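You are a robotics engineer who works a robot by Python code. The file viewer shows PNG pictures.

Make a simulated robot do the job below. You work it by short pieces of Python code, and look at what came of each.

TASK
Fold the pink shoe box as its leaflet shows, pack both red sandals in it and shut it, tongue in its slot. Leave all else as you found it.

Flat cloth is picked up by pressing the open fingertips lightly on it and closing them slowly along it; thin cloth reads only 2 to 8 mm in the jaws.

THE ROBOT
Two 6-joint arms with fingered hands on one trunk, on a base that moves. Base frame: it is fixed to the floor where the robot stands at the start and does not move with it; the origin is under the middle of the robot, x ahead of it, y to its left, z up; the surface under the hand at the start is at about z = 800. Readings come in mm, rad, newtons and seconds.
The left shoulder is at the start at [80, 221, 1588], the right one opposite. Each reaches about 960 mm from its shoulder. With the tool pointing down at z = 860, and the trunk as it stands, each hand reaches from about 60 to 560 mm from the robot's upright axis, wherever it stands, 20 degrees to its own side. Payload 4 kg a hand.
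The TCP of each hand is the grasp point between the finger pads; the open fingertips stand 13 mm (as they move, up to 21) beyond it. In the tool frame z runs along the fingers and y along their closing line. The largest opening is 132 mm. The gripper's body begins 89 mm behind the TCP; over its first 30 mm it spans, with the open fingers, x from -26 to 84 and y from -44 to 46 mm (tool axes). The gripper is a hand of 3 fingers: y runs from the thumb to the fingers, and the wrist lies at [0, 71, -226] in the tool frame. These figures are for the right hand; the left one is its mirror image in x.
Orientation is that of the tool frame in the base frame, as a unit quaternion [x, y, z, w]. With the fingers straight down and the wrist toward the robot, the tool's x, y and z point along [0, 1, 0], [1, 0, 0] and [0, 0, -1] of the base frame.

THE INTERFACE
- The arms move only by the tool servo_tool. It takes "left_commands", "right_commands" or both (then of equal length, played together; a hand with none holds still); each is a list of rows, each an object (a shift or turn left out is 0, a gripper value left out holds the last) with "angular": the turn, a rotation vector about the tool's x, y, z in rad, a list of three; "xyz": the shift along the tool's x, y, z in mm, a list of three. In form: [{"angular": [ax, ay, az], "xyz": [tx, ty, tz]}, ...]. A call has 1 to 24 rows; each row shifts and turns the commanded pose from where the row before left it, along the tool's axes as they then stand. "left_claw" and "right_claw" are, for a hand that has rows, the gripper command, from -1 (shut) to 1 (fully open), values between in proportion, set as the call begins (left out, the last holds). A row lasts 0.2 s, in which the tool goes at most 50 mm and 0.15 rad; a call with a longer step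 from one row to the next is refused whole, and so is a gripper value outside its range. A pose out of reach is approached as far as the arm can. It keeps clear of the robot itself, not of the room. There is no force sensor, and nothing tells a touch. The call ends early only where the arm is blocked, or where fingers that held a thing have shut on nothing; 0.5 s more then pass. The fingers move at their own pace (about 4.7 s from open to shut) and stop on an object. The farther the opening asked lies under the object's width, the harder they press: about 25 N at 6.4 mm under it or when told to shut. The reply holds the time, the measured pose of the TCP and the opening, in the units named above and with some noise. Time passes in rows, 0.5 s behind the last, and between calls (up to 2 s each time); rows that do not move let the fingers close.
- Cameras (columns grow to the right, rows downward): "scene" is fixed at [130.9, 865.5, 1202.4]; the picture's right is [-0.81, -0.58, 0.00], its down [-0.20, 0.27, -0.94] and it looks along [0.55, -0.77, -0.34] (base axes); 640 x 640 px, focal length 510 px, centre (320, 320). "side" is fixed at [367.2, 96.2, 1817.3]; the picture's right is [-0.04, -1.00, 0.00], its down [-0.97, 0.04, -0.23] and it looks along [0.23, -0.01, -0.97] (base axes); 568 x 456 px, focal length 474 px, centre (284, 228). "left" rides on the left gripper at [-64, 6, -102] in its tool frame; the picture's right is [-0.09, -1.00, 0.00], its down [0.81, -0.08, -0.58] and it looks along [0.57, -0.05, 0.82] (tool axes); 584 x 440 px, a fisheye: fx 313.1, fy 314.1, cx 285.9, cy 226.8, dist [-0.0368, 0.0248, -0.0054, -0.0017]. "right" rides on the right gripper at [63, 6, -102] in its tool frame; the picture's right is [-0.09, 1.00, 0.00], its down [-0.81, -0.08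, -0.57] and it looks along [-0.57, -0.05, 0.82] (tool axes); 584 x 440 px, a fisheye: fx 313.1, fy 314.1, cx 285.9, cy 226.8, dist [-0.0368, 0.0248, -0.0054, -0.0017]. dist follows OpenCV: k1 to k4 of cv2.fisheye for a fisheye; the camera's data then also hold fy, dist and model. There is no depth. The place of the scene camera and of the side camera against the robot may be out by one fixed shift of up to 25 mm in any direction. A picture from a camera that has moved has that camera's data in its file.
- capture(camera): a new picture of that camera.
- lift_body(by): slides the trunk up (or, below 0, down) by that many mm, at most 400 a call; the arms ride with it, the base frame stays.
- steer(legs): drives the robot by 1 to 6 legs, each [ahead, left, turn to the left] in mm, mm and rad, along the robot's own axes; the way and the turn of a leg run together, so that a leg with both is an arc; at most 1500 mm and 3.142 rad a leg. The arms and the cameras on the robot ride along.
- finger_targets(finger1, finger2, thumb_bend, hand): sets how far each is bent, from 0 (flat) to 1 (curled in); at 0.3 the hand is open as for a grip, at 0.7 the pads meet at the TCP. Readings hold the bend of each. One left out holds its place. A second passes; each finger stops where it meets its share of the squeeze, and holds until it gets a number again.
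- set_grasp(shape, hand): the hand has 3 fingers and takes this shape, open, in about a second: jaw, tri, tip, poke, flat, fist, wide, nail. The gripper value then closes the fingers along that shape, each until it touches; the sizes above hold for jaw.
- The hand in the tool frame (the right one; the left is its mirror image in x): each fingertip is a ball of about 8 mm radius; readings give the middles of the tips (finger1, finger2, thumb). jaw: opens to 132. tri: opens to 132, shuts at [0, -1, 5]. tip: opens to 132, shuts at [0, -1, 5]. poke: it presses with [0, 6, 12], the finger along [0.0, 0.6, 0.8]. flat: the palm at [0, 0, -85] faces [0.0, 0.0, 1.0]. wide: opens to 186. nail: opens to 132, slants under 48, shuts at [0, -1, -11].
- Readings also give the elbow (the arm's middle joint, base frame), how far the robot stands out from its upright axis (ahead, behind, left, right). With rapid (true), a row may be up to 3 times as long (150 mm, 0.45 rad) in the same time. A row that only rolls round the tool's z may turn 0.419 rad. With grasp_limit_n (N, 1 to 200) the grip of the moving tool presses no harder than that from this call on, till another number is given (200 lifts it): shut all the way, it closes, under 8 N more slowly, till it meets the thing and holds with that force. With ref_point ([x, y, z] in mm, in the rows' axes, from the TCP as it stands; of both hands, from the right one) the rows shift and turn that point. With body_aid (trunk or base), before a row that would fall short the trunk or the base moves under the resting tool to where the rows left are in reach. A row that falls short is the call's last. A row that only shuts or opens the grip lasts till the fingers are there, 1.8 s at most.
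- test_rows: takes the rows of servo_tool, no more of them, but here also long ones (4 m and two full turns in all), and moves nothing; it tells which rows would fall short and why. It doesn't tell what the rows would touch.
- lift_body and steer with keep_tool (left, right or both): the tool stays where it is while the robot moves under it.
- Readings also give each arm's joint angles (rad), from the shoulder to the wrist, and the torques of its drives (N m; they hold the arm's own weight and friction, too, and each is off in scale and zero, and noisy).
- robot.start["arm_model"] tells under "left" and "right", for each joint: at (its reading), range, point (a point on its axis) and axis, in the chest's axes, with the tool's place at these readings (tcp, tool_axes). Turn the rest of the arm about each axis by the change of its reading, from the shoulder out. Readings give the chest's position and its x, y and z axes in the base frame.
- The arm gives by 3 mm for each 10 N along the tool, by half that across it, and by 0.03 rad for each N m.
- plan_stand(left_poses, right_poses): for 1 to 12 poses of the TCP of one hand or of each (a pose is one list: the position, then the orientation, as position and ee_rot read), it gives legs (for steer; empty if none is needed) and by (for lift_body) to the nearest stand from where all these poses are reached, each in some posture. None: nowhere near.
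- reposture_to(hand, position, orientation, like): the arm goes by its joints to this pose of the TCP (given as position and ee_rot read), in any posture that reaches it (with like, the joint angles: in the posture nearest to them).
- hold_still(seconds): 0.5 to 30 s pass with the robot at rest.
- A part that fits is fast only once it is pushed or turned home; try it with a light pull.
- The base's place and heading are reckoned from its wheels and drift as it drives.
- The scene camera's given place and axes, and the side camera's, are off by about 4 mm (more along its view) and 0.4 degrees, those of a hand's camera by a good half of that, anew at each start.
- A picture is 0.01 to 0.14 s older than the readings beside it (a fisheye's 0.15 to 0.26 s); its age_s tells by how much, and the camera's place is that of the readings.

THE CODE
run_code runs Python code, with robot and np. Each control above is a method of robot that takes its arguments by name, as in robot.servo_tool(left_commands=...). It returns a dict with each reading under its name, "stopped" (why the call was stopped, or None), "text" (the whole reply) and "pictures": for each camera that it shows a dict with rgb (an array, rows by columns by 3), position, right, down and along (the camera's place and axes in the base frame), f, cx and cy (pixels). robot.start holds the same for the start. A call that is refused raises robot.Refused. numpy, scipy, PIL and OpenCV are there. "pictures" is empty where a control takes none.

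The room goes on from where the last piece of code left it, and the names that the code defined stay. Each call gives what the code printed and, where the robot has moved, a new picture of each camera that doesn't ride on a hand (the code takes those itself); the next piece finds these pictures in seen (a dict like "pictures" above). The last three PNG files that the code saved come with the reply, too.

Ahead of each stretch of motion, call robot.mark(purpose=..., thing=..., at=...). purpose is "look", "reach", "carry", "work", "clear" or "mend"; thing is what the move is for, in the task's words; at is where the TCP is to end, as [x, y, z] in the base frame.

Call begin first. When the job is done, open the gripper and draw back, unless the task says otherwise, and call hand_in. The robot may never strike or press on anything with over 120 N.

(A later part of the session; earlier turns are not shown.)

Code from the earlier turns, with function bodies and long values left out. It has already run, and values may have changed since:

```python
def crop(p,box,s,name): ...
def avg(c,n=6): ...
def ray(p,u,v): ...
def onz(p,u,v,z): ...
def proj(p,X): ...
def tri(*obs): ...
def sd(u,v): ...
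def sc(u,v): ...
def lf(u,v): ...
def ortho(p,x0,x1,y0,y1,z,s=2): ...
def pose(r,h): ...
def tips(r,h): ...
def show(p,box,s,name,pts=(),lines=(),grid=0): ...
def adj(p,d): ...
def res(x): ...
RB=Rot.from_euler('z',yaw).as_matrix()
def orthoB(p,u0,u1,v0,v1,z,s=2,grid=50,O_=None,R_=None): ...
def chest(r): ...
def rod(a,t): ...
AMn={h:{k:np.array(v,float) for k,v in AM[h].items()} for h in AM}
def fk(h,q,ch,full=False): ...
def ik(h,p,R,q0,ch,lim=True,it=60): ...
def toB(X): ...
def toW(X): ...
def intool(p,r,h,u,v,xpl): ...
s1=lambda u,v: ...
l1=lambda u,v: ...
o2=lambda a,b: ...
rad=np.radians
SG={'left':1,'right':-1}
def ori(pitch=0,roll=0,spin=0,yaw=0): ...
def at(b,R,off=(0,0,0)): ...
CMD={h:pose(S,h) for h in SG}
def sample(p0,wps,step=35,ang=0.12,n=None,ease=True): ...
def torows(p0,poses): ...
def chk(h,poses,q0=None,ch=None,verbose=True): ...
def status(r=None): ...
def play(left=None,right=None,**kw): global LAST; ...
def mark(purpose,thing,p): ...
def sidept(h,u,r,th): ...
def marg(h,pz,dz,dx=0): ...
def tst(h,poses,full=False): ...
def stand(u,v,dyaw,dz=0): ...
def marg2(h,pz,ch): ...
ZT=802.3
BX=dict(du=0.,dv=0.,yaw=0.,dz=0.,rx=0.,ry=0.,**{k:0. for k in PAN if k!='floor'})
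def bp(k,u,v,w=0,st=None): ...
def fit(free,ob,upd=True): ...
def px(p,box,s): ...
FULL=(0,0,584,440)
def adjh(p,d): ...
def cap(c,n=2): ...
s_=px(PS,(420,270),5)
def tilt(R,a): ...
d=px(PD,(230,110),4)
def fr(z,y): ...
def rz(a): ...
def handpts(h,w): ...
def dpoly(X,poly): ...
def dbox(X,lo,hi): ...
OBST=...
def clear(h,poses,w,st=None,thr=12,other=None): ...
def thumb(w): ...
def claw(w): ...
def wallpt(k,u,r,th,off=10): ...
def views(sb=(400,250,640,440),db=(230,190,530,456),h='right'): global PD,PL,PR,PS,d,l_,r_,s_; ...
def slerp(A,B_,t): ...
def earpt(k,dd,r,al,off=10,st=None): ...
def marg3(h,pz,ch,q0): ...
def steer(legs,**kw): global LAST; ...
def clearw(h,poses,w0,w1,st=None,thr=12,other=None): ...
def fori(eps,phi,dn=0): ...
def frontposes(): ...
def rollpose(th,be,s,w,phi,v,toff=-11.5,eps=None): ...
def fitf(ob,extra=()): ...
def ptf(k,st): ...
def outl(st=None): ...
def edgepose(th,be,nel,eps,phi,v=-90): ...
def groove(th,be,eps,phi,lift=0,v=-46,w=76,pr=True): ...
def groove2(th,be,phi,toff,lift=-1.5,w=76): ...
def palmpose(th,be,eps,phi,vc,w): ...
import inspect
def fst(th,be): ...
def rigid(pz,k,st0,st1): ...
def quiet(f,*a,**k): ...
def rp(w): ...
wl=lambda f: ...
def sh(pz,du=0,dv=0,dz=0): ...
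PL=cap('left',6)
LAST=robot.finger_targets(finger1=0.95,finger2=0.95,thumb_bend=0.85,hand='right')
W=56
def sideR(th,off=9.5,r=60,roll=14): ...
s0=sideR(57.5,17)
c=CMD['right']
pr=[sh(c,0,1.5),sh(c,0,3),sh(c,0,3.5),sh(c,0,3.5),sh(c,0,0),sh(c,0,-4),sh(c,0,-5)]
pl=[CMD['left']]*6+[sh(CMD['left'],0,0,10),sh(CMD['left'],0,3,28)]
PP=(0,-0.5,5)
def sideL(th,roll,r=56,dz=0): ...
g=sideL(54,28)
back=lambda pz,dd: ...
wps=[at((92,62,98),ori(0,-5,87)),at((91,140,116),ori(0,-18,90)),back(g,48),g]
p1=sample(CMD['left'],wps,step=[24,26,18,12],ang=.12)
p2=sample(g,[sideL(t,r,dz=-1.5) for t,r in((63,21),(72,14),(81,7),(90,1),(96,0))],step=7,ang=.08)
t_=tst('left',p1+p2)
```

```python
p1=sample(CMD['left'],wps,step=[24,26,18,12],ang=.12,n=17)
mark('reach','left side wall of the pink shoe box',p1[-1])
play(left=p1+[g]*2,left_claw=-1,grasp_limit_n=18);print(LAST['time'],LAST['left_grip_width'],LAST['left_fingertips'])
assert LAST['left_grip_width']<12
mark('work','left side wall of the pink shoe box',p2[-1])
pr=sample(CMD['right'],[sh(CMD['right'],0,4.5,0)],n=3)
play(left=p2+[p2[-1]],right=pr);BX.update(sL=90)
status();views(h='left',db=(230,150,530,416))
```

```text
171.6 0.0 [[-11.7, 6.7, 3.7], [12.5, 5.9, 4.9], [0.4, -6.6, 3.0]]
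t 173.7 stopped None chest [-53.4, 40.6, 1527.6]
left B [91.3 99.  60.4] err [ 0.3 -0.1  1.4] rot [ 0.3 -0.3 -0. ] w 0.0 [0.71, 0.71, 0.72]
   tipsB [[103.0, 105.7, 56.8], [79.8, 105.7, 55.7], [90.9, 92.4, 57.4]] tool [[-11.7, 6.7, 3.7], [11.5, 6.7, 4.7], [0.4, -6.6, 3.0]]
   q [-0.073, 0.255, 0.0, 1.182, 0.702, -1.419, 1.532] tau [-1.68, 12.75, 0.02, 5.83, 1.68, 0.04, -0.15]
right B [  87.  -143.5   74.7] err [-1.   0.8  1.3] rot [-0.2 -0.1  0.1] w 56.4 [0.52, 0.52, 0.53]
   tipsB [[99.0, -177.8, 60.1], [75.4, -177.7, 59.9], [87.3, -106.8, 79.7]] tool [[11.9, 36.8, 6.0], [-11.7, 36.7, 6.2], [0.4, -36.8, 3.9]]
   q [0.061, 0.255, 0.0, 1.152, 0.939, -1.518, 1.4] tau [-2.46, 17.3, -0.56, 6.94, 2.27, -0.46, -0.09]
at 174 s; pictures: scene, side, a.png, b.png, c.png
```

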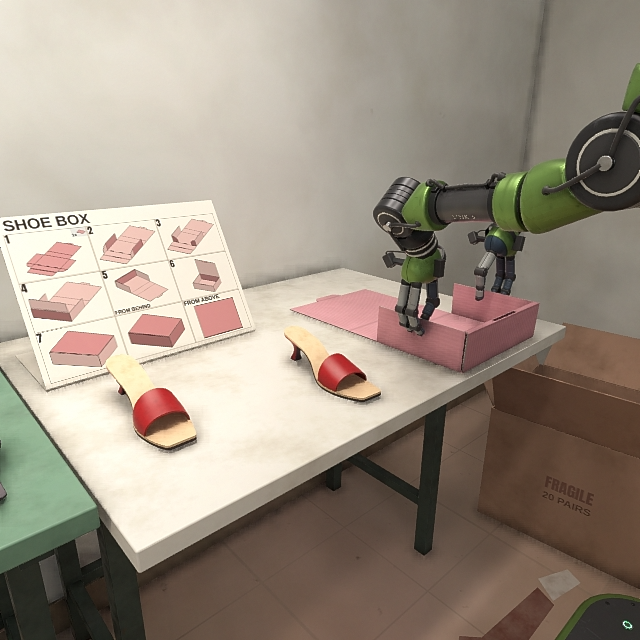

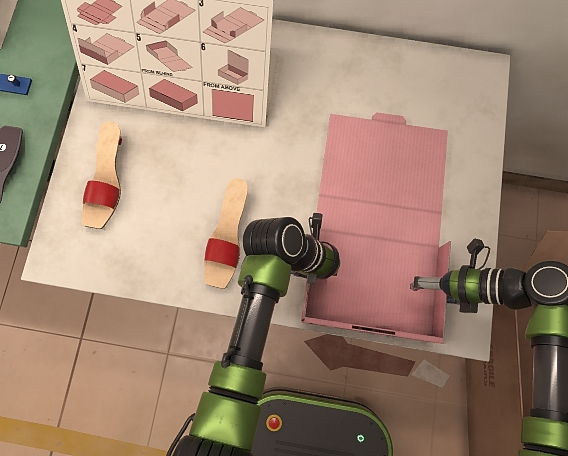

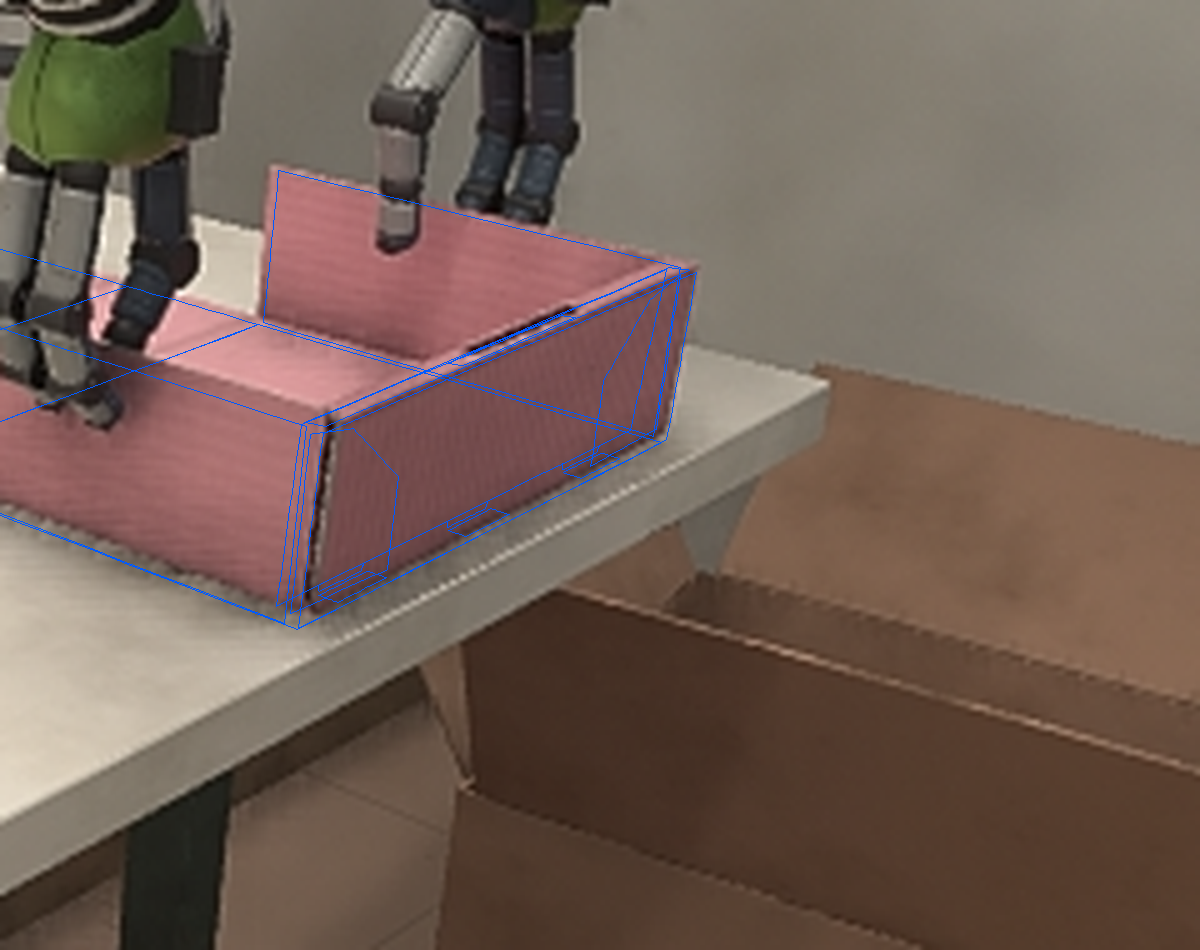

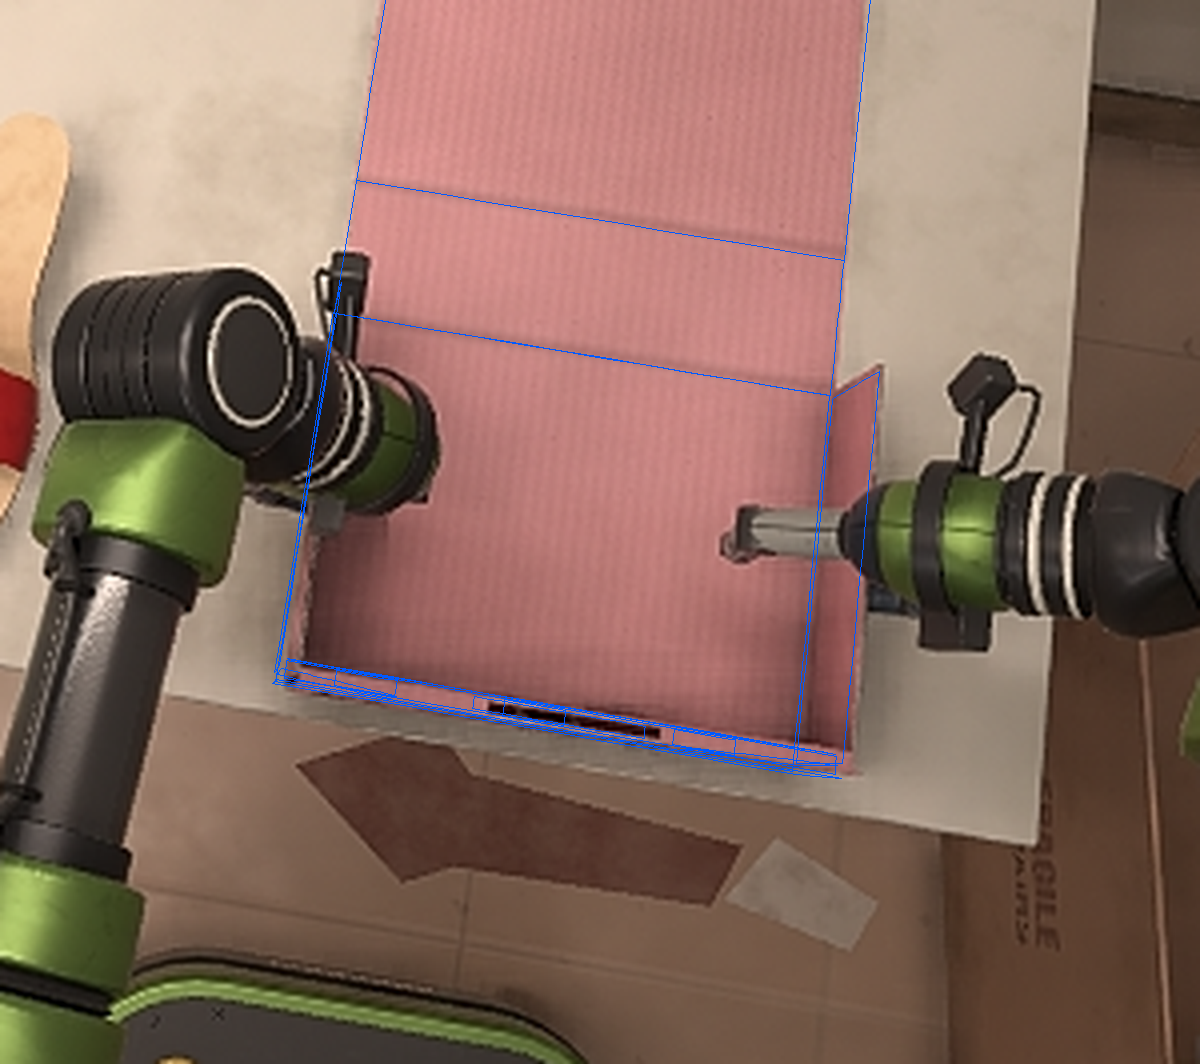

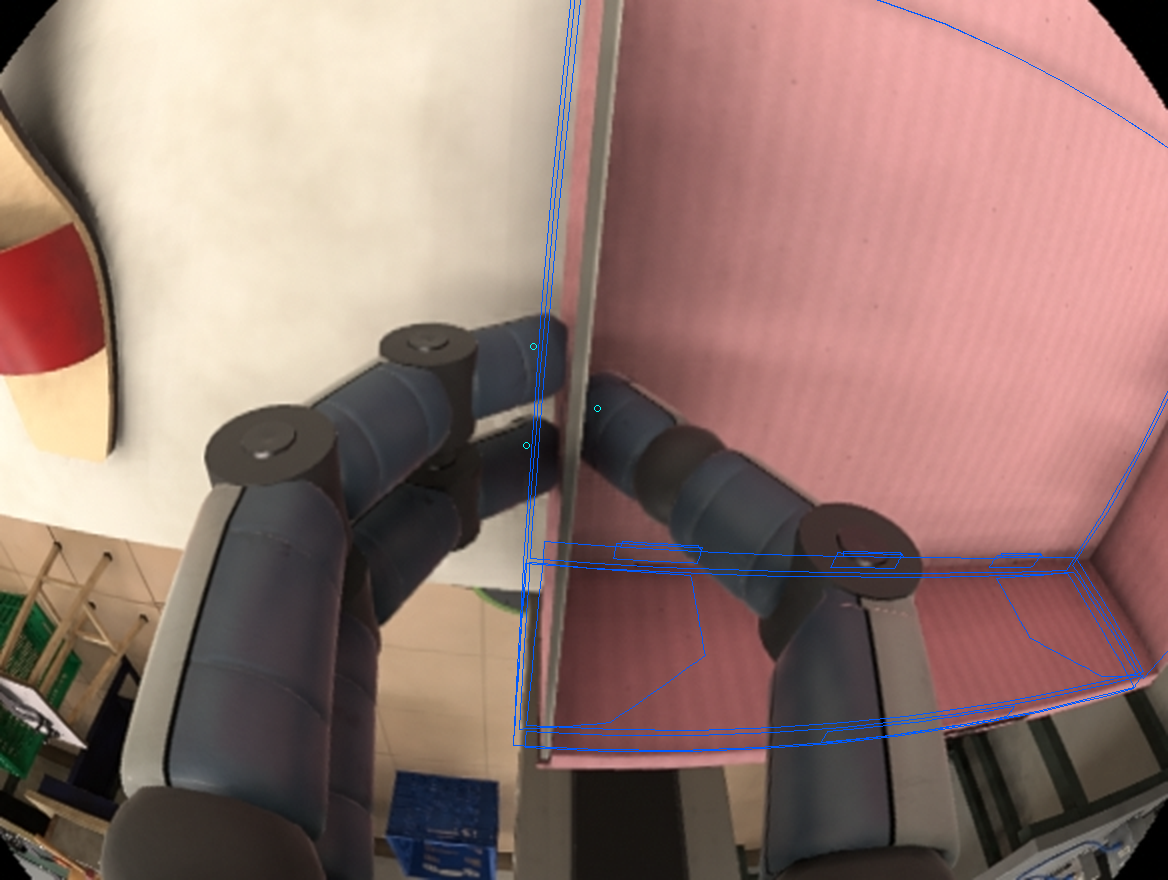

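```python
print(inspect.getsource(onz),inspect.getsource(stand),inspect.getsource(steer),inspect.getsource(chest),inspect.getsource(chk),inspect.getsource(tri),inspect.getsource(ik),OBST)
PS=cap('scene',8);PD=cap('side',8)
show(PS,(0,400,640,640),2,'a.png',[],[])
orthoB(PD,0,380,200,660,ZT+30,2.6,50).save('b.png')
show(PS,(90,310,400,460),4.2,'c.png',[],[])
print(LAST['text'][-420:])
```

```text
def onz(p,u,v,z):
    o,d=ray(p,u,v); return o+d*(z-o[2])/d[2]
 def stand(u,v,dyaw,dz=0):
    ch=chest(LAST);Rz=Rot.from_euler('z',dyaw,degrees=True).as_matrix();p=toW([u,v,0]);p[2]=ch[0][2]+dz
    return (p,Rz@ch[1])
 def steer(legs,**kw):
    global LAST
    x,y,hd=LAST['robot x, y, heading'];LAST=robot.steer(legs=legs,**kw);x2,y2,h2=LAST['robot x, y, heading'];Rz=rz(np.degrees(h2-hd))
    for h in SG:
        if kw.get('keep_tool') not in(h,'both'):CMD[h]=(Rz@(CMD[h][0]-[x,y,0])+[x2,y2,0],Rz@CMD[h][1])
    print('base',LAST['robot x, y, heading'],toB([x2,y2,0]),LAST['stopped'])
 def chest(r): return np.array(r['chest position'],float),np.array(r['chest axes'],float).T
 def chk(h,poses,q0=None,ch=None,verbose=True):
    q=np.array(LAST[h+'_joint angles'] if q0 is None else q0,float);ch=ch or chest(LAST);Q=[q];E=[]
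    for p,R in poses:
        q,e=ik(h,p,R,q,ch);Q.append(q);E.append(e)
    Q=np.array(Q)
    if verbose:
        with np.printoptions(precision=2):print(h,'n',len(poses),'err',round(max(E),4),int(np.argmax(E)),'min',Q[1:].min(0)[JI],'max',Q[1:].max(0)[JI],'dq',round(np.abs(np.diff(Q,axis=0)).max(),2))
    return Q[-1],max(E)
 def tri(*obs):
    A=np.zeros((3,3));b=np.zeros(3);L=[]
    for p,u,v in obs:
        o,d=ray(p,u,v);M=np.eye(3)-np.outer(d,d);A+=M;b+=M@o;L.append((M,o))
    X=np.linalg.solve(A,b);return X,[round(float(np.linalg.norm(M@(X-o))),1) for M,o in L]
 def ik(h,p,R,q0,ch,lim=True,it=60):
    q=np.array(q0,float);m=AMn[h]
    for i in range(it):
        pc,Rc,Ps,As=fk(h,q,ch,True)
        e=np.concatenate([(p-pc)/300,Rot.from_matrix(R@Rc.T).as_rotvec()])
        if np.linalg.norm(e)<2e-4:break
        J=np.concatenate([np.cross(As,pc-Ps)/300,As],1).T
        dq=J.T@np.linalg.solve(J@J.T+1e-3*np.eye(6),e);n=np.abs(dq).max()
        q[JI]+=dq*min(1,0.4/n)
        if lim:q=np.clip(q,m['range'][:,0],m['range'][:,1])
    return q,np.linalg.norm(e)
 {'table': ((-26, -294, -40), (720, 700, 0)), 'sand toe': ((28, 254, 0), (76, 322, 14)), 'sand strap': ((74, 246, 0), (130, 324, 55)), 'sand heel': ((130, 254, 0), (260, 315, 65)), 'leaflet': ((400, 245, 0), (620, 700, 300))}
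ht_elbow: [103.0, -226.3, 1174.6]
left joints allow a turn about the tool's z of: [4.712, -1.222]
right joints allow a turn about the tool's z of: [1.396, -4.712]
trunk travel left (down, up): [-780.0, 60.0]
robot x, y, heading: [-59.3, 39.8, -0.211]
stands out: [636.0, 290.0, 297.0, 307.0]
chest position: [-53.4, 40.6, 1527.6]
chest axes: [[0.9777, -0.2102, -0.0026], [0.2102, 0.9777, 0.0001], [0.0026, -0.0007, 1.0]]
at 174 s; pictures: a.png, b.png, c.png
```

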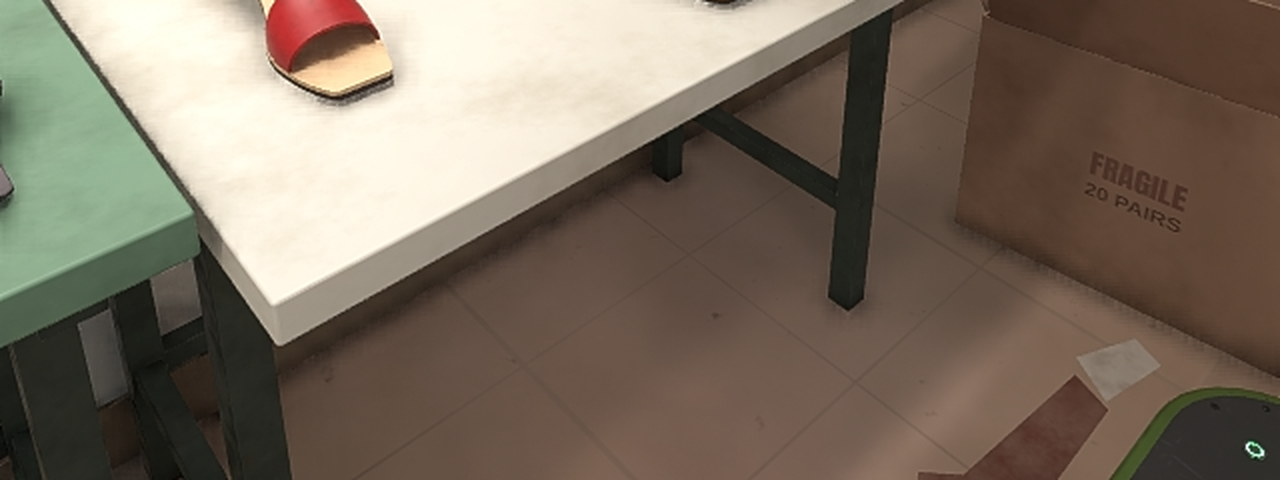

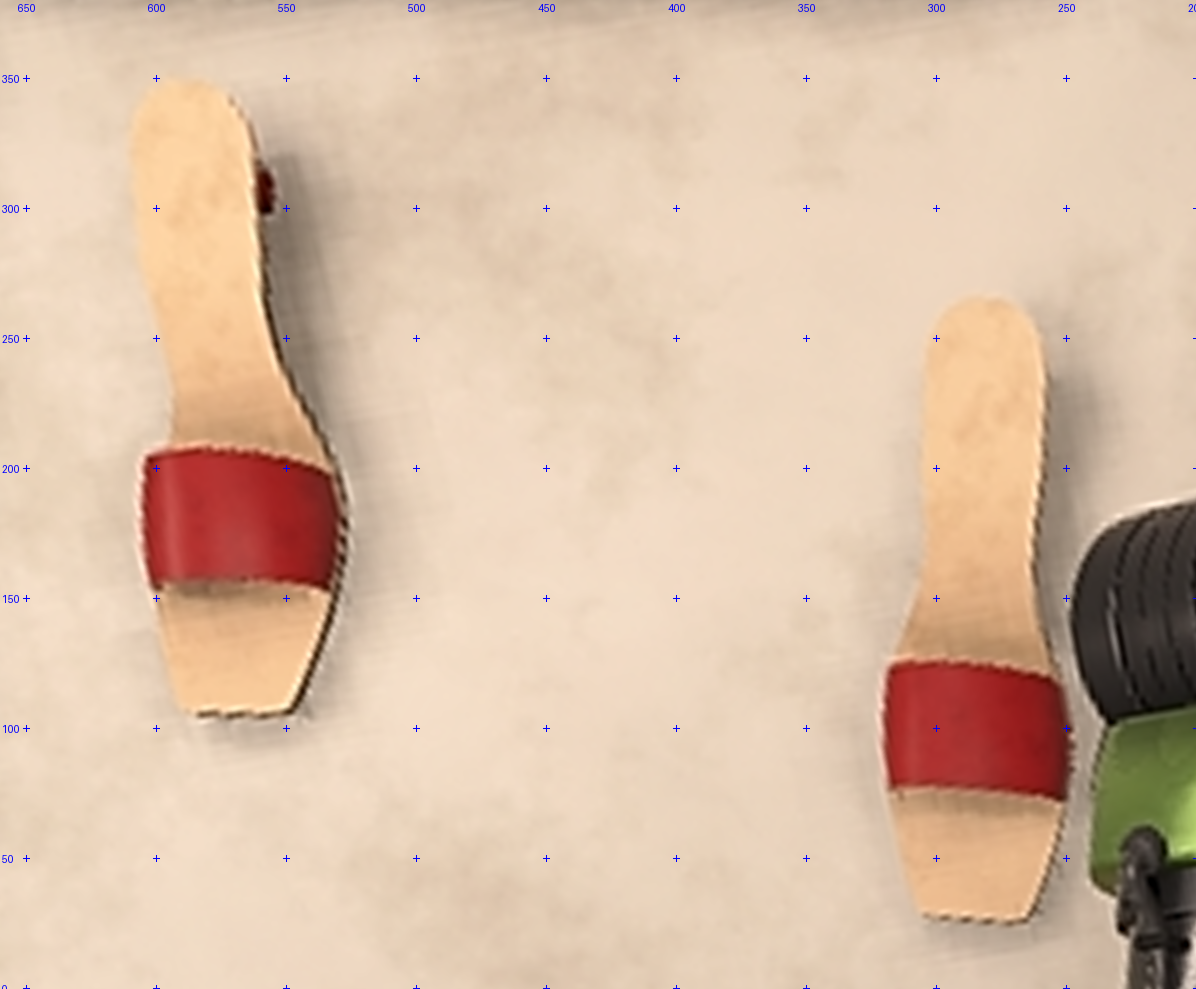

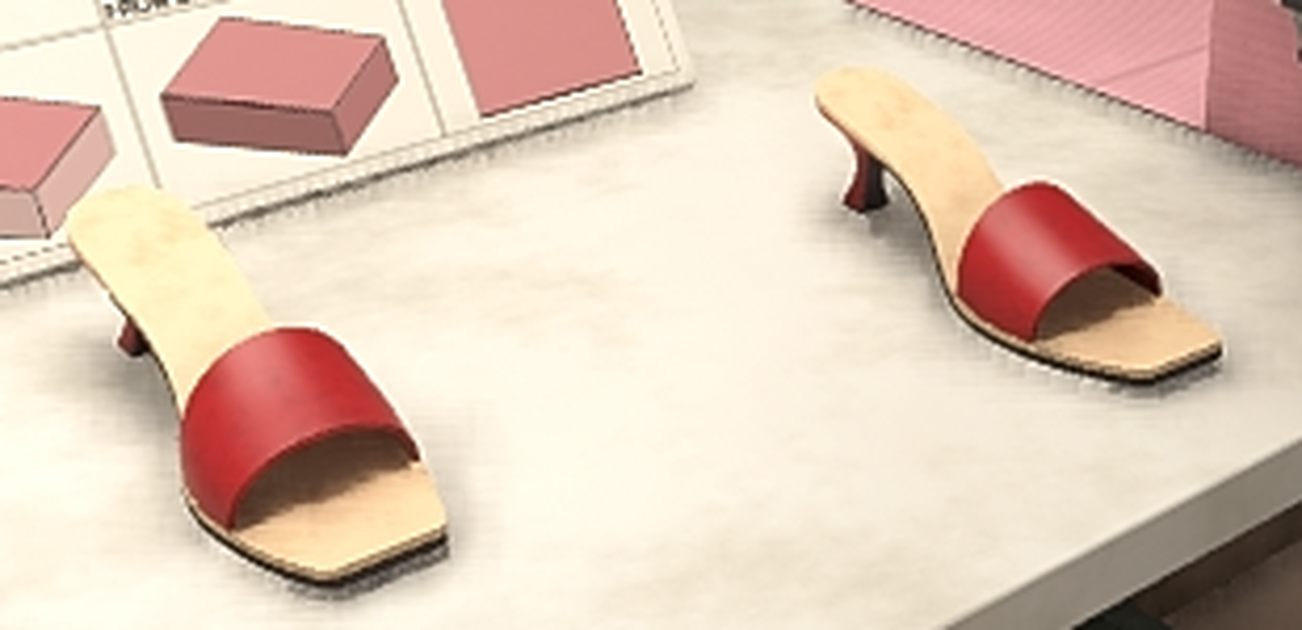

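```python
a_=px(PS,(0,400,640,640),2)
for nm,q in dict(leg=(848,309),leg2=(668,180),carton=(956,220),carton2=(1278,378)).items(): print(nm,toB(onz(*a_(*q),0)))
for q in[(268,470),(215,300)]:
    o,dd=ray(*a_(*q));ob_,db_=toB(o),dd@RB;print('left leg at v=633',ob_+db_*(633-ob_[1])/db_[1])
c_=px(PS,(90,310,400,460),4.2)
def od(x,y): return (PD,*proj(PD,toW([380-y/2.6,660-x/2.6,30])))
for nm,a,b in[('near toe L',(1143,370),(924,912)),('near toe R',(1222,342),(1028,916)),('near strap front L',(1036,338),(890,790)),('near strap rear L',(958,295),(888,668)),('near strap front R',(1160,294),(1063,798)),
  ('far toe L',(325,572),(186,708)),('far toe R',(446,528),(290,708)),('far strap front L',(232,528),(156,590)),('far strap front R',(418,460),(328,592))]:
    X,e=tri(c_(*a),od(*b));print(nm,toB(X),e)
# edge profile: intersect scene rays on the left sole edge with the side camera's edge curve
def edge3(sc,sd):
    sd=np.array(sd,float);T=np.linspace(0,len(sd)-1,300);out=[]
    for a in sc:
        best=min(((tri(c_(*a),od(*[np.interp(t,range(len(sd)),sd[:,j]) for j in(0,1)]))) for t in T),key=lambda z:z[1][0]);out.append(toB(best[0]));print('  ',toB(best[0]),best[1])
    return out
print('near left edge');edge3([(950,275),(935,235),(915,195),(890,165),(860,142),(830,118)],[(890,665),(903,640),(917,600),(924,560),(923,500),(922,440),(924,380),(930,340)])
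print('near right edge');edge3([(1000,185),(985,158),(960,128),(925,102),(900,82)],[(1058,680),(1045,640),(1033,590),(1030,540),(1035,480),(1043,420),(1044,370),(1035,325)])
print('far left edge');edge3([(180,405),(165,365),(140,322),(110,288),(85,262)],[(170,445),(173,400),(163,350),(150,290),(138,230),(132,170),(135,120)])
print('far right edge');edge3([(268,325),(250,290),(228,255),(200,222),(178,200)],[(325,460),(300,420),(278,370),(262,310),(256,250),(254,190),(248,140),(232,100)]);
```

```text
leg [ 239.2 -222.3 -802.3]
leg2 [ 641.4 -225.1 -802.3]
carton [ 237.3 -521.5 -802.3]
carton2 [-245.  -574.6 -802.3]
left leg at v=633 [ 270.6  633.  -451.1]
left leg at v=633 [ 346.9  633.  -311.4]
near toe L [ 31.9 309.   10.4] [1.2, 1.2]
near toe R [ 29.9 267.9   8.9] [0.5, 0.5]
near strap front L [ 78.7 321.5  10.2] [0.1, 0.1]
near strap rear L [125.5 321.3  11.3] [1.2, 1.2]
near strap front R [ 76.  254.    7.8] [0.0, 0.0]
far toe L [111.7 598.7  10.3] [1.1, 1.1]
far toe R [111.3 557.5   9.5] [0.2, 0.2]
far strap front L [157.4 609.9   9.6] [0.0, 0.0]
far strap front R [156.9 542.8   8.7] [0.1, 0.1]
near left edge
   [133.3 317.2  15.7] [0.0, 0.0]
   [152.9 308.1  23.8] [0.0, 0.0]
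   [170.5 303.8  34.7] [0.0, 0.0]
   [187.9 302.7  42.4] [0.0, 0.0]
   [208.2 302.3  46.5] [0.0, 0.0]
   [231.  300.5  50.2] [0.0, 0.0]
near right edge
   [161.9 263.2  30.4] [0.1, 0.1]
   [172.3 262.4  39.3] [0.1, 0.1]
   [191.8 259.5  46.5] [0.0, 0.0]
   [218.9 256.1  49.8] [0.0, 0.0]
   [235.8 256.2  54.5] [0.0, 0.0]
far left edge
   [224.2 597.4  22.3] [0.0, 0.0]
   [239.  595.4  31.3] [0.0, 0.0]
   [257.8 595.4  41. ] [0.1, 0.1]
   [279.  597.2  47.3] [0.1, 0.1]
   [299.  598.1  50.8] [0.0, 0.0]
far right edge
   [244.2 554.5  31.1] [0.1, 0.1]
   [257.3 554.5  40.6] [0.0, 0.0]
   [276.3 553.5  47.7] [0.1, 0.1]
   [302.  552.7  52.3] [0.0, 0.0]
   [318.7 553.9  56.3] [0.0, 0.0]
at 174 s; pictures: none, as the robot has not moved
```

```python
BX.update(du=-5,dv=-35.5,yaw=0.5,sL=90,sR=90)
def Ry(a): return rod(RB[:,1],-rad(a))   # turns +u up (top toward the robot)
def backpose(th,r,yaw,roll,spinfrac,v=-116,W=56,off=9.5):
    R=rz(-yaw)@Ry(th*spinfrac)@ori(0,roll,-90)
    return at(bp('b',198+r,v,-off,dict(BX,b=th)),R,(0,W/2+8,5))
def pick(u,v,spin,pit=23): return at((u,v,36),ori(pit,0,spin))
def place(u,v,spin,turn,pit=23): return at((u,v,39),ori(pit,0,spin,turn))
qL=[0,.3,0,1.2,.7,-1.3,1.5];qLn=[0,.3,0,1.2,-.7,-1.3,-1.5];qR=LAST['right_joint angles']
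for u,v,dz in[(-270,-20,-120),(-270,60,-150),(-250,100,-170),(-250,140,-170),(-300,100,-220)]:
    ch=stand(u,v,0,dz);print((u,v,dz))
    print('  R',[marg3('right',backpose(th,r,yaw,55,f),ch,qR) for th,r,yaw,f in[(10,65,15,0),(90,65,15,.45),(10,115,15,1),(90,115,15,1)]])
    print('  L floor',marg3('left',at((120,-30,10),ori(0,0,87)),ch,qL))
    print('  L +90 ',[marg3('left',p,ch,qL) for p in(pick(178,282,87),pick(258,575,89),place(55,-65,90,-90),place(150,-65,90,-90))])
    print('  L -90 ',[marg3('left',p,ch,q) for p,q in((pick(178,282,-93),qLn),(pick(258,575,-91),qLn),(place(55,-65,-90,-90),[-.5,.3,0,1.2,0,-1,-2.5]),(place(150,-65,-90,-90),[-.5,.3,0,1.2,0,-1,-2.5]))])
print(AMn['left']['range'],AMn['right']['range'])
```

```text
(-270, -20, -120)
  R [' 0.28  0.17 -1.61  1.27/651 ', ' 0.33 -0.20 -1.70  0.72/548 ', ' 0.24  0.25 -1.59  1.09/664 ', ' 0.34 -0.27 -1.73 -0.25/555 ']
  L floor -0.47 -0.07 -1.41  1.98/514 
  L +90  [' 0.48 -0.15 -1.74  1.02/486 ', ' 0.88  0.58 -1.82  0.58/680 ', '-0.51 -0.04 -2.12  0.63/514 ', '-0.41  0.19 -2.16  0.51/578 ']
  L -90  [' 0.03 -0.27 -1.31 -1.46/460 ', ' 0.69  0.25 -0.95 -2.03/596 ', '-0.79 -0.34 -0.97 -2.14/439 ', '-0.58 -0.14 -0.95 -2.39/486 ']
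(-270, 60, -150)
  R [' 0.45  0.22 -1.77  1.36/647 ', ' 0.56 -0.13 -1.93  0.83/543 ', ' 0.41  0.30 -1.75  1.17/660 ', ' 0.60 -0.20 -1.99 -0.16/547 ']
  L floor -0.65  0.05 -1.37  2.17/525 
  L +90  [' 0.24 -0.22 -1.64  1.25/444 ', ' 0.78  0.37 -1.91  0.81/614 ', '-0.68  0.09 -2.06  0.83/527 ', '-0.56  0.30 -2.09  0.68/590 ']
  L -90  ['-0.25 -0.24 -1.57 -1.32/442 ', ' 0.54  0.13 -1.12 -1.93/541 ', '-0.97 -0.17 -1.14 -1.99/455 ', '-0.76 -0.00 -1.07 -2.20/500 ']
(-250, 100, -170)
  R [' 0.55  0.20 -1.87  1.43/633 ', ' 0.69 -0.12 -2.05  0.91/532 ', ' 0.51  0.27 -1.84  1.25/646 ', ' 0.74 -0.19 -2.13 -0.10/535 ']
  L floor -0.76  0.09 -1.36  2.29/520 
  L +90  [' 0.11 -0.28 -1.59  1.37/412 ', ' 0.75  0.26 -1.97  0.92/567 ', '-0.78  0.13 -2.02  0.94/525 ', '-0.65  0.32 -2.07  0.79/584 ']
  L -90  ['-0.40 -0.25 -1.71 -1.26/423 ', ' 0.48  0.03 -1.21 -1.91/499 ', '-1.08 -0.10 -1.24 -1.91/458 ', '-0.87  0.04 -1.15 -2.11/499 ']
(-250, 140, -170)
  R [' 0.62  0.27 -1.94  1.41/649 ', ' 0.78 -0.05 -2.14  0.91/549 ', ' 0.58  0.34 -1.91  1.22/661 ', ' 0.83 -0.12 -2.22 -0.10/552 ']
  L floor -0.82  0.16 -1.32  2.33/543 
  L +90  ['-0.04 -0.29 -1.50  1.48/411 ', ' 0.68  0.19 -1.94  0.98/546 ', '-0.85  0.20 -1.96  0.97/548 ', '-0.71  0.39 -2.00  0.81/606 ']
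  L -90  ['-0.53 -0.20 -1.80 -1.18/435 ', ' 0.39 -0.01 -1.26 -1.83/486 ', '-1.13 -0.00 -1.26 -1.86/485 ', '-0.93  0.13 -1.15 -2.04/524 ']
(-300, 100, -220)
  R [' 0.50  0.30 -1.81  1.54/632 ', ' 0.61 -0.02 -1.95  1.05/522 ', ' 0.46  0.38 -1.78  1.35/647 ', ' 0.65 -0.11 -2.04  0.08/519 ']
  L floor -0.68  0.21 -1.50  2.28/523 
  L +90  [' 0.09 -0.11 -1.70  1.50/413 ', ' 0.68  0.38 -1.98  1.04/575 ', '-0.71  0.25 -2.14  0.98/529 ', '-0.59  0.45 -2.16  0.81/596 ']
  L -90  ['-0.34 -0.08 -1.78 -1.42/423 ', ' 0.43  0.18 -1.34 -1.92/507 ', '-0.96  0.01 -1.33 -2.08/447 ', '-0.78  0.16 -1.24 -2.23/499 ']
[[-1.9  1.9]
 [-1.2  2.2]
 [ 0.   0. ]
 [ 0.   2.6]
 [-2.9  2.9]
 [-2.   2. ]
 [-3.   3. ]] [[-1.9  1.9]
 [-1.2  2.2]
 [ 0.   0. ]
 [ 0.   2.6]
 [-2.9  2.9]
 [-2.   2. ]
 [-3.   3. ]]
at 174 s; pictures: none, as the robot has not moved
```

```python
def backpose(th,r=82,yaw=None,roll=56,f=.55,v=-117,W=56,off=9.5,st=None):
    yaw=np.interp(th,[0,90],[10,0]) if yaw is None else yaw
    st=st or dict(BX,b=th)
    R=Ry(th*f+4)@rz(-yaw)@ori(0,roll,-90)
    return at(bp('b',198+r,v,-off,st),R,(-12,W/2+8,5))
ch=stand(-272,-20,0,-130)
LF=at((112,-15,11.5),ori(0,0,87))
for th in(15,30,45,60,75,90):
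    pz=backpose(th);print(th,marg3('right',pz,ch,qR),end=' ');clear('right',[pz],56,dict(BX,b=th),thr=14,other=([LF],132))
def pitched(a): return dict(BX,ry=-a,dz=BX['dz']+5*np.sin(rad(a)))
for a in(7,8,9):
    st=pitched(a);pz=backpose(a,st=st,off=19);print(a,bp('b',280,-136,-1.2,st),toB(pz[0]+pz[1]@np.array([-12,36,5])),marg3('right',pz,ch,qR),end=' ');clear('right',[pz],56,st,thr=25)
print(marg3('left',CMD['left'],ch,qL),marg3('right',sh(CMD['right'],180,-15),ch,qR),marg3('right',sh(CMD['right'],0,-15),ch,qR),marg3('left',CMD['left'],stand(-272,-20,0,0),qL),marg3('left',CMD['left'],stand(-452,-20,0,-130),qL))
```

```text
15  0.28  0.26 -1.75  1.07/665  right {'table': (2.5, 0, 'f22'), 'b': (-3.3, 0, 'f21'), 'l': (-3.6, 0, 'f21')}
30  0.28  0.20 -1.80  1.01/645  right {'b': (-3.0, 0, 'f21'), 'l': (-3.8, 0, 'f21')}
45  0.30  0.14 -1.85  0.93/623  right {'b': (-2.3, 0, 'f21'), 'l': (-3.8, 0, 'f22')}
60  0.31  0.07 -1.91  0.83/601  right {'b': (-1.4, 0, 'f22'), 'l': (-3.6, 0, 'f22'), 'other': (78.1, 0, 'th2')}
75  0.33 -0.00 -1.96  0.71/581  right {'b': (-0.5, 0, 'f22'), 'l': (-3.3, 0, 'f22'), 'other': (71.8, 0, 'th2')}
90  0.36 -0.07 -2.01  0.57/565  right {'sR': (3.8, 0, 'f21'), 'b': (0.5, 0, 'f22'), 'l': (-2.8, 0, 'f22'), 'other': (54.4, 0, 'th2')}
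7 [ 274.2 -169.1   31.9] [ 276.2 -150.1   14.3]  0.27  0.27 -1.72  1.16/663  right {'table': (6.3, 0, 'f22'), 'b': (5.5, 0, 'f21'), 'l': (5.4, 0, 'f21')}
8 [ 273.6 -169.1   36.9] [ 275.9 -150.1   19.2]  0.27  0.26 -1.73  1.17/659  right {'table': (11.2, 0, 'f22'), 'b': (5.5, 0, 'f21'), 'l': (5.4, 0, 'f21')}
9 [ 272.9 -169.1   41.8] [ 275.5 -150.1   24.2]  0.27  0.25 -1.73  1.18/655  right {'table': (16.2, 0, 'f22'), 'b': (5.4, 0, 'f21'), 'l': (5.4, 0, 'f21')}
-0.11 -0.23 -1.73  1.84/425   0.10  0.23 -1.77  1.69/565   0.15 -0.24 -1.84  1.70/430  -0.11 -0.23 -1.44  1.60/528  -0.07  0.25 -1.71  1.78/563
at 174 s; pictures: none, as the robot has not moved
```

```python
pz=sh(CMD['right'],0,-18,16)
mark('reach','back wall of the pink shoe box',sh(pz,190))
play(right=sample(CMD['right'],[pz],n=3),left=sample(CMD['left'],[sh(CMD['left'],0,2,-1)],n=3))
steer([[190,0,0]],keep_tool='left');status()
LAST=robot.lift_body(by=-115,keep_tool='both');print(LAST['stopped']);status()
views(h='right',sb=(270,230,570,420),db=(230,100,530,366))
```

```text
base [128.6, 3.9, -0.212] [-266.3  -17.2 -802.3] None
t 179.3 stopped None chest [132.5, 0.2, 1528.1]
left B [ 93.1 101.1  60.3] err [2.1 0.  2.3] rot [-0.1 -0.1 -0. ] w 0.0 [0.71, 0.71, 0.71]
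   tipsB [[104.8, 107.8, 56.6], [81.5, 107.2, 54.7], [92.7, 93.4, 57.7]] tool [[-11.7, 6.7, 3.7], [11.6, 6.1, 5.6], [0.4, -7.7, 2.6]]
   q [-0.112, -0.265, 0.0, 1.751, 0.702, -1.433, 1.595] tau [0.6, 3.34, -0.38, 6.01, 0.64, -0.02, -0.15]
right B [ 280.4 -160.9   90.2] err [ 1.3 -3.2  0.8] rot [-0.  -0.   0.3] w 55.1 [0.53, 0.53, 0.53]
   tipsB [[292.9, -194.0, 76.0], [268.3, -194.6, 77.6], [280.6, -124.2, 95.3]] tool [[12.4, 35.7, 5.8], [-12.2, 35.8, 4.1], [0.4, -36.8, 3.9]]
   q [0.099, 0.246, 0.0, 1.208, 0.937, -1.578, 1.417] tau [-1.11, 18.52, -0.49, 6.66, 1.04, -0.18, -0.14]
None
t 181.5 stopped None chest [133.9, 0.2, 1414.7]
left B [ 92.8 100.5  60.6] err [ 1.8 -0.6  2.6] rot [-0.1 -0.1 -0. ] w 0.0 [0.71, 0.71, 0.71]
   tipsB [[104.5, 107.2, 56.9], [81.2, 106.6, 55.0], [93.1, 92.5, 56.5]] tool [[-11.7, 6.7, 3.7], [11.6, 6.1, 5.6], [-0.3, -8.0, 4.1]]
   q [-0.112, -0.274, 0.0, 2.089, 0.7, -1.684, 1.808] tau [-0.23, 2.78, -0.34, 5.82, 0.54, 0.22, -0.09]
right B [ 281.1 -161.6   91.2] err [ 2.1 -4.   1.8] rot [-0.  -0.1  0.3] w 55.1 [0.53, 0.53, 0.53]
   tipsB [[293.7, -194.8, 77.0], [269.1, -195.4, 78.5], [281.4, -124.9, 96.3]] tool [[12.4, 35.7, 5.8], [-12.2, 35.8, 4.1], [0.4, -36.8, 3.9]]
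   q [0.099, 0.227, 0.0, 1.566, 0.965, -1.775, 1.693] tau [-1.45, 18.25, -0.52, 6.83, 1.03, 0.13, -0.11]
at 182 s; pictures: scene, side, a.png, b.png, c.png
```

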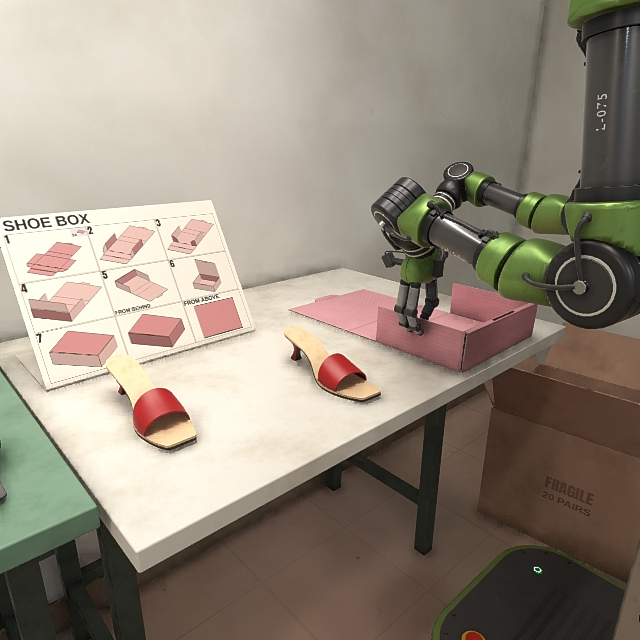

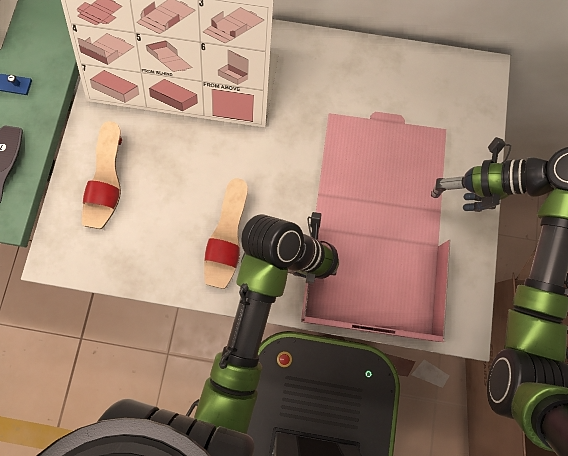

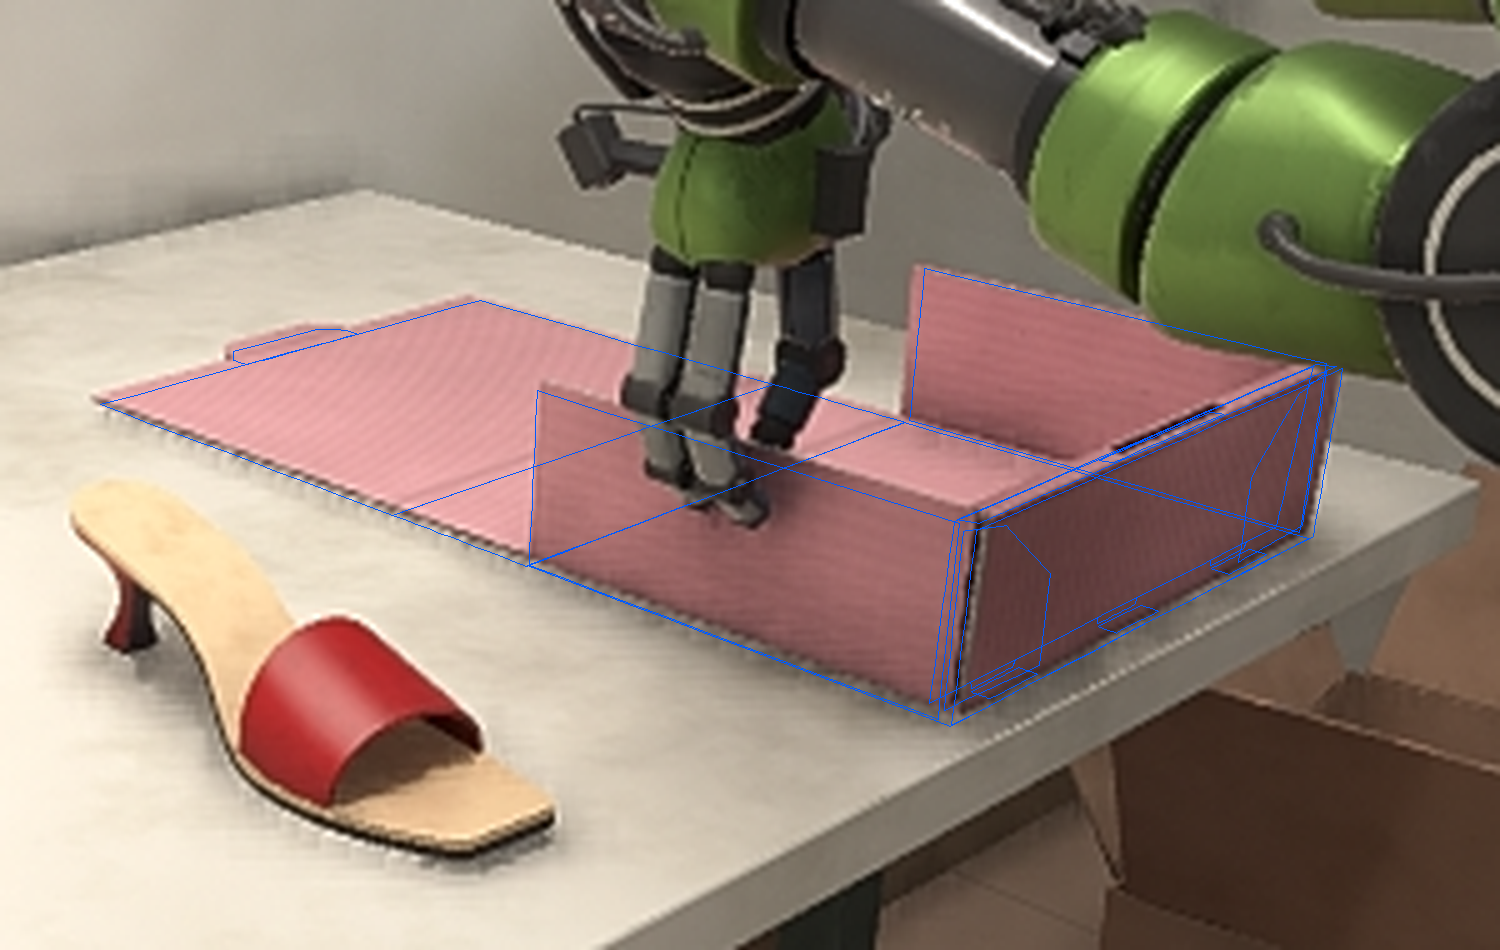

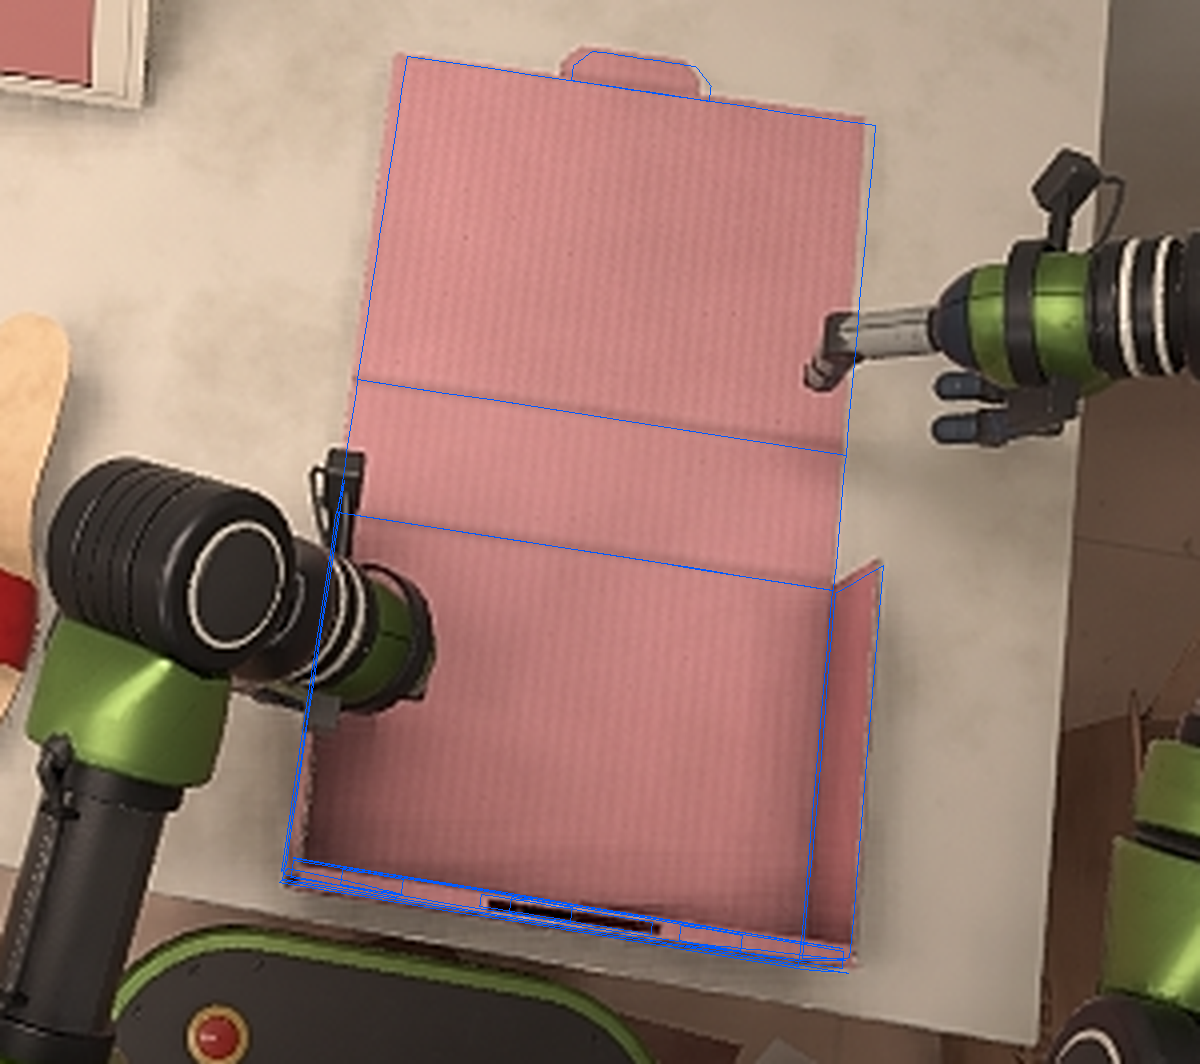

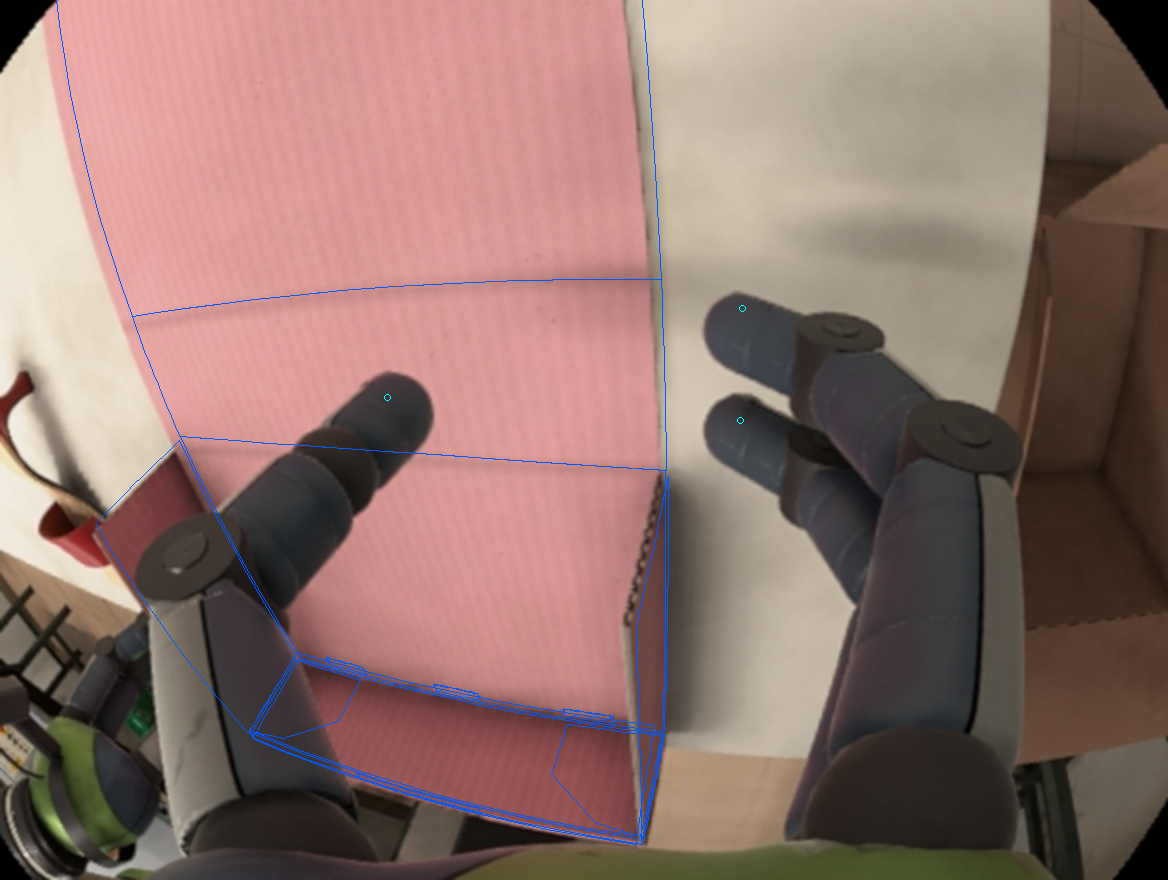

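```python
for h in SG:
    P_=np.array([robot.capture(camera=h)['pictures'][h]['position'] for _ in range(5)])
    p,R=pose(LAST,h);c=np.array([63 if h=='right' else -64,6,-102]);print(h,(P_-(p+R@c))@RB)
ob=[(('l',473.5,136),d(394,53)),(('l',473.5,-136),d(866,117)),(('sR',196,-211),d(881,559)),(('t',-82,41.5),d(488,903)),(('t',-82,-41.5),d(660,930)),(('l',473.5,136),s_(92,398)),(('l',473.5,-136),s_(469,294)),(('sL',196,211),s_(542,381)),(('sR',196,-211),s_(915,263)),(('f',-78,137),s_(980,518))]
fit(['du','dv','yaw','rx','dz','sL','sR'],ob)
```

```text
left [[-1.  -0.1 -0.3]
 [-1.  -0.1 -0.3]
 [-1.  -0.1 -0.3]
 [-1.  -0.1 -0.3]
 [-1.  -0.1 -0.3]]
right [[-2.5  0.9  0. ]
 [-2.5  0.9  0. ]
 [-2.5  0.9  0. ]
 [-2.5  0.9  0. ]
 [-2.5  0.9  0. ]]
{'du': -4.4, 'dv': -37.2, 'yaw': 1.5, 'rx': 0.4, 'dz': 1.2, 'sL': 91.1, 'sR': 91.0} res [[0.5, 0.2], [0.1, 0.0], [-0.2, -0.3], [-0.5, -0.4], [-0.4, -0.8], [0.1, 0.3], [-0.1, 0.4], [-0.0, -0.1], [0.4, -0.3], [1.3, -0.1]]
at 182 s; pictures: none, as the robot has not moved
```

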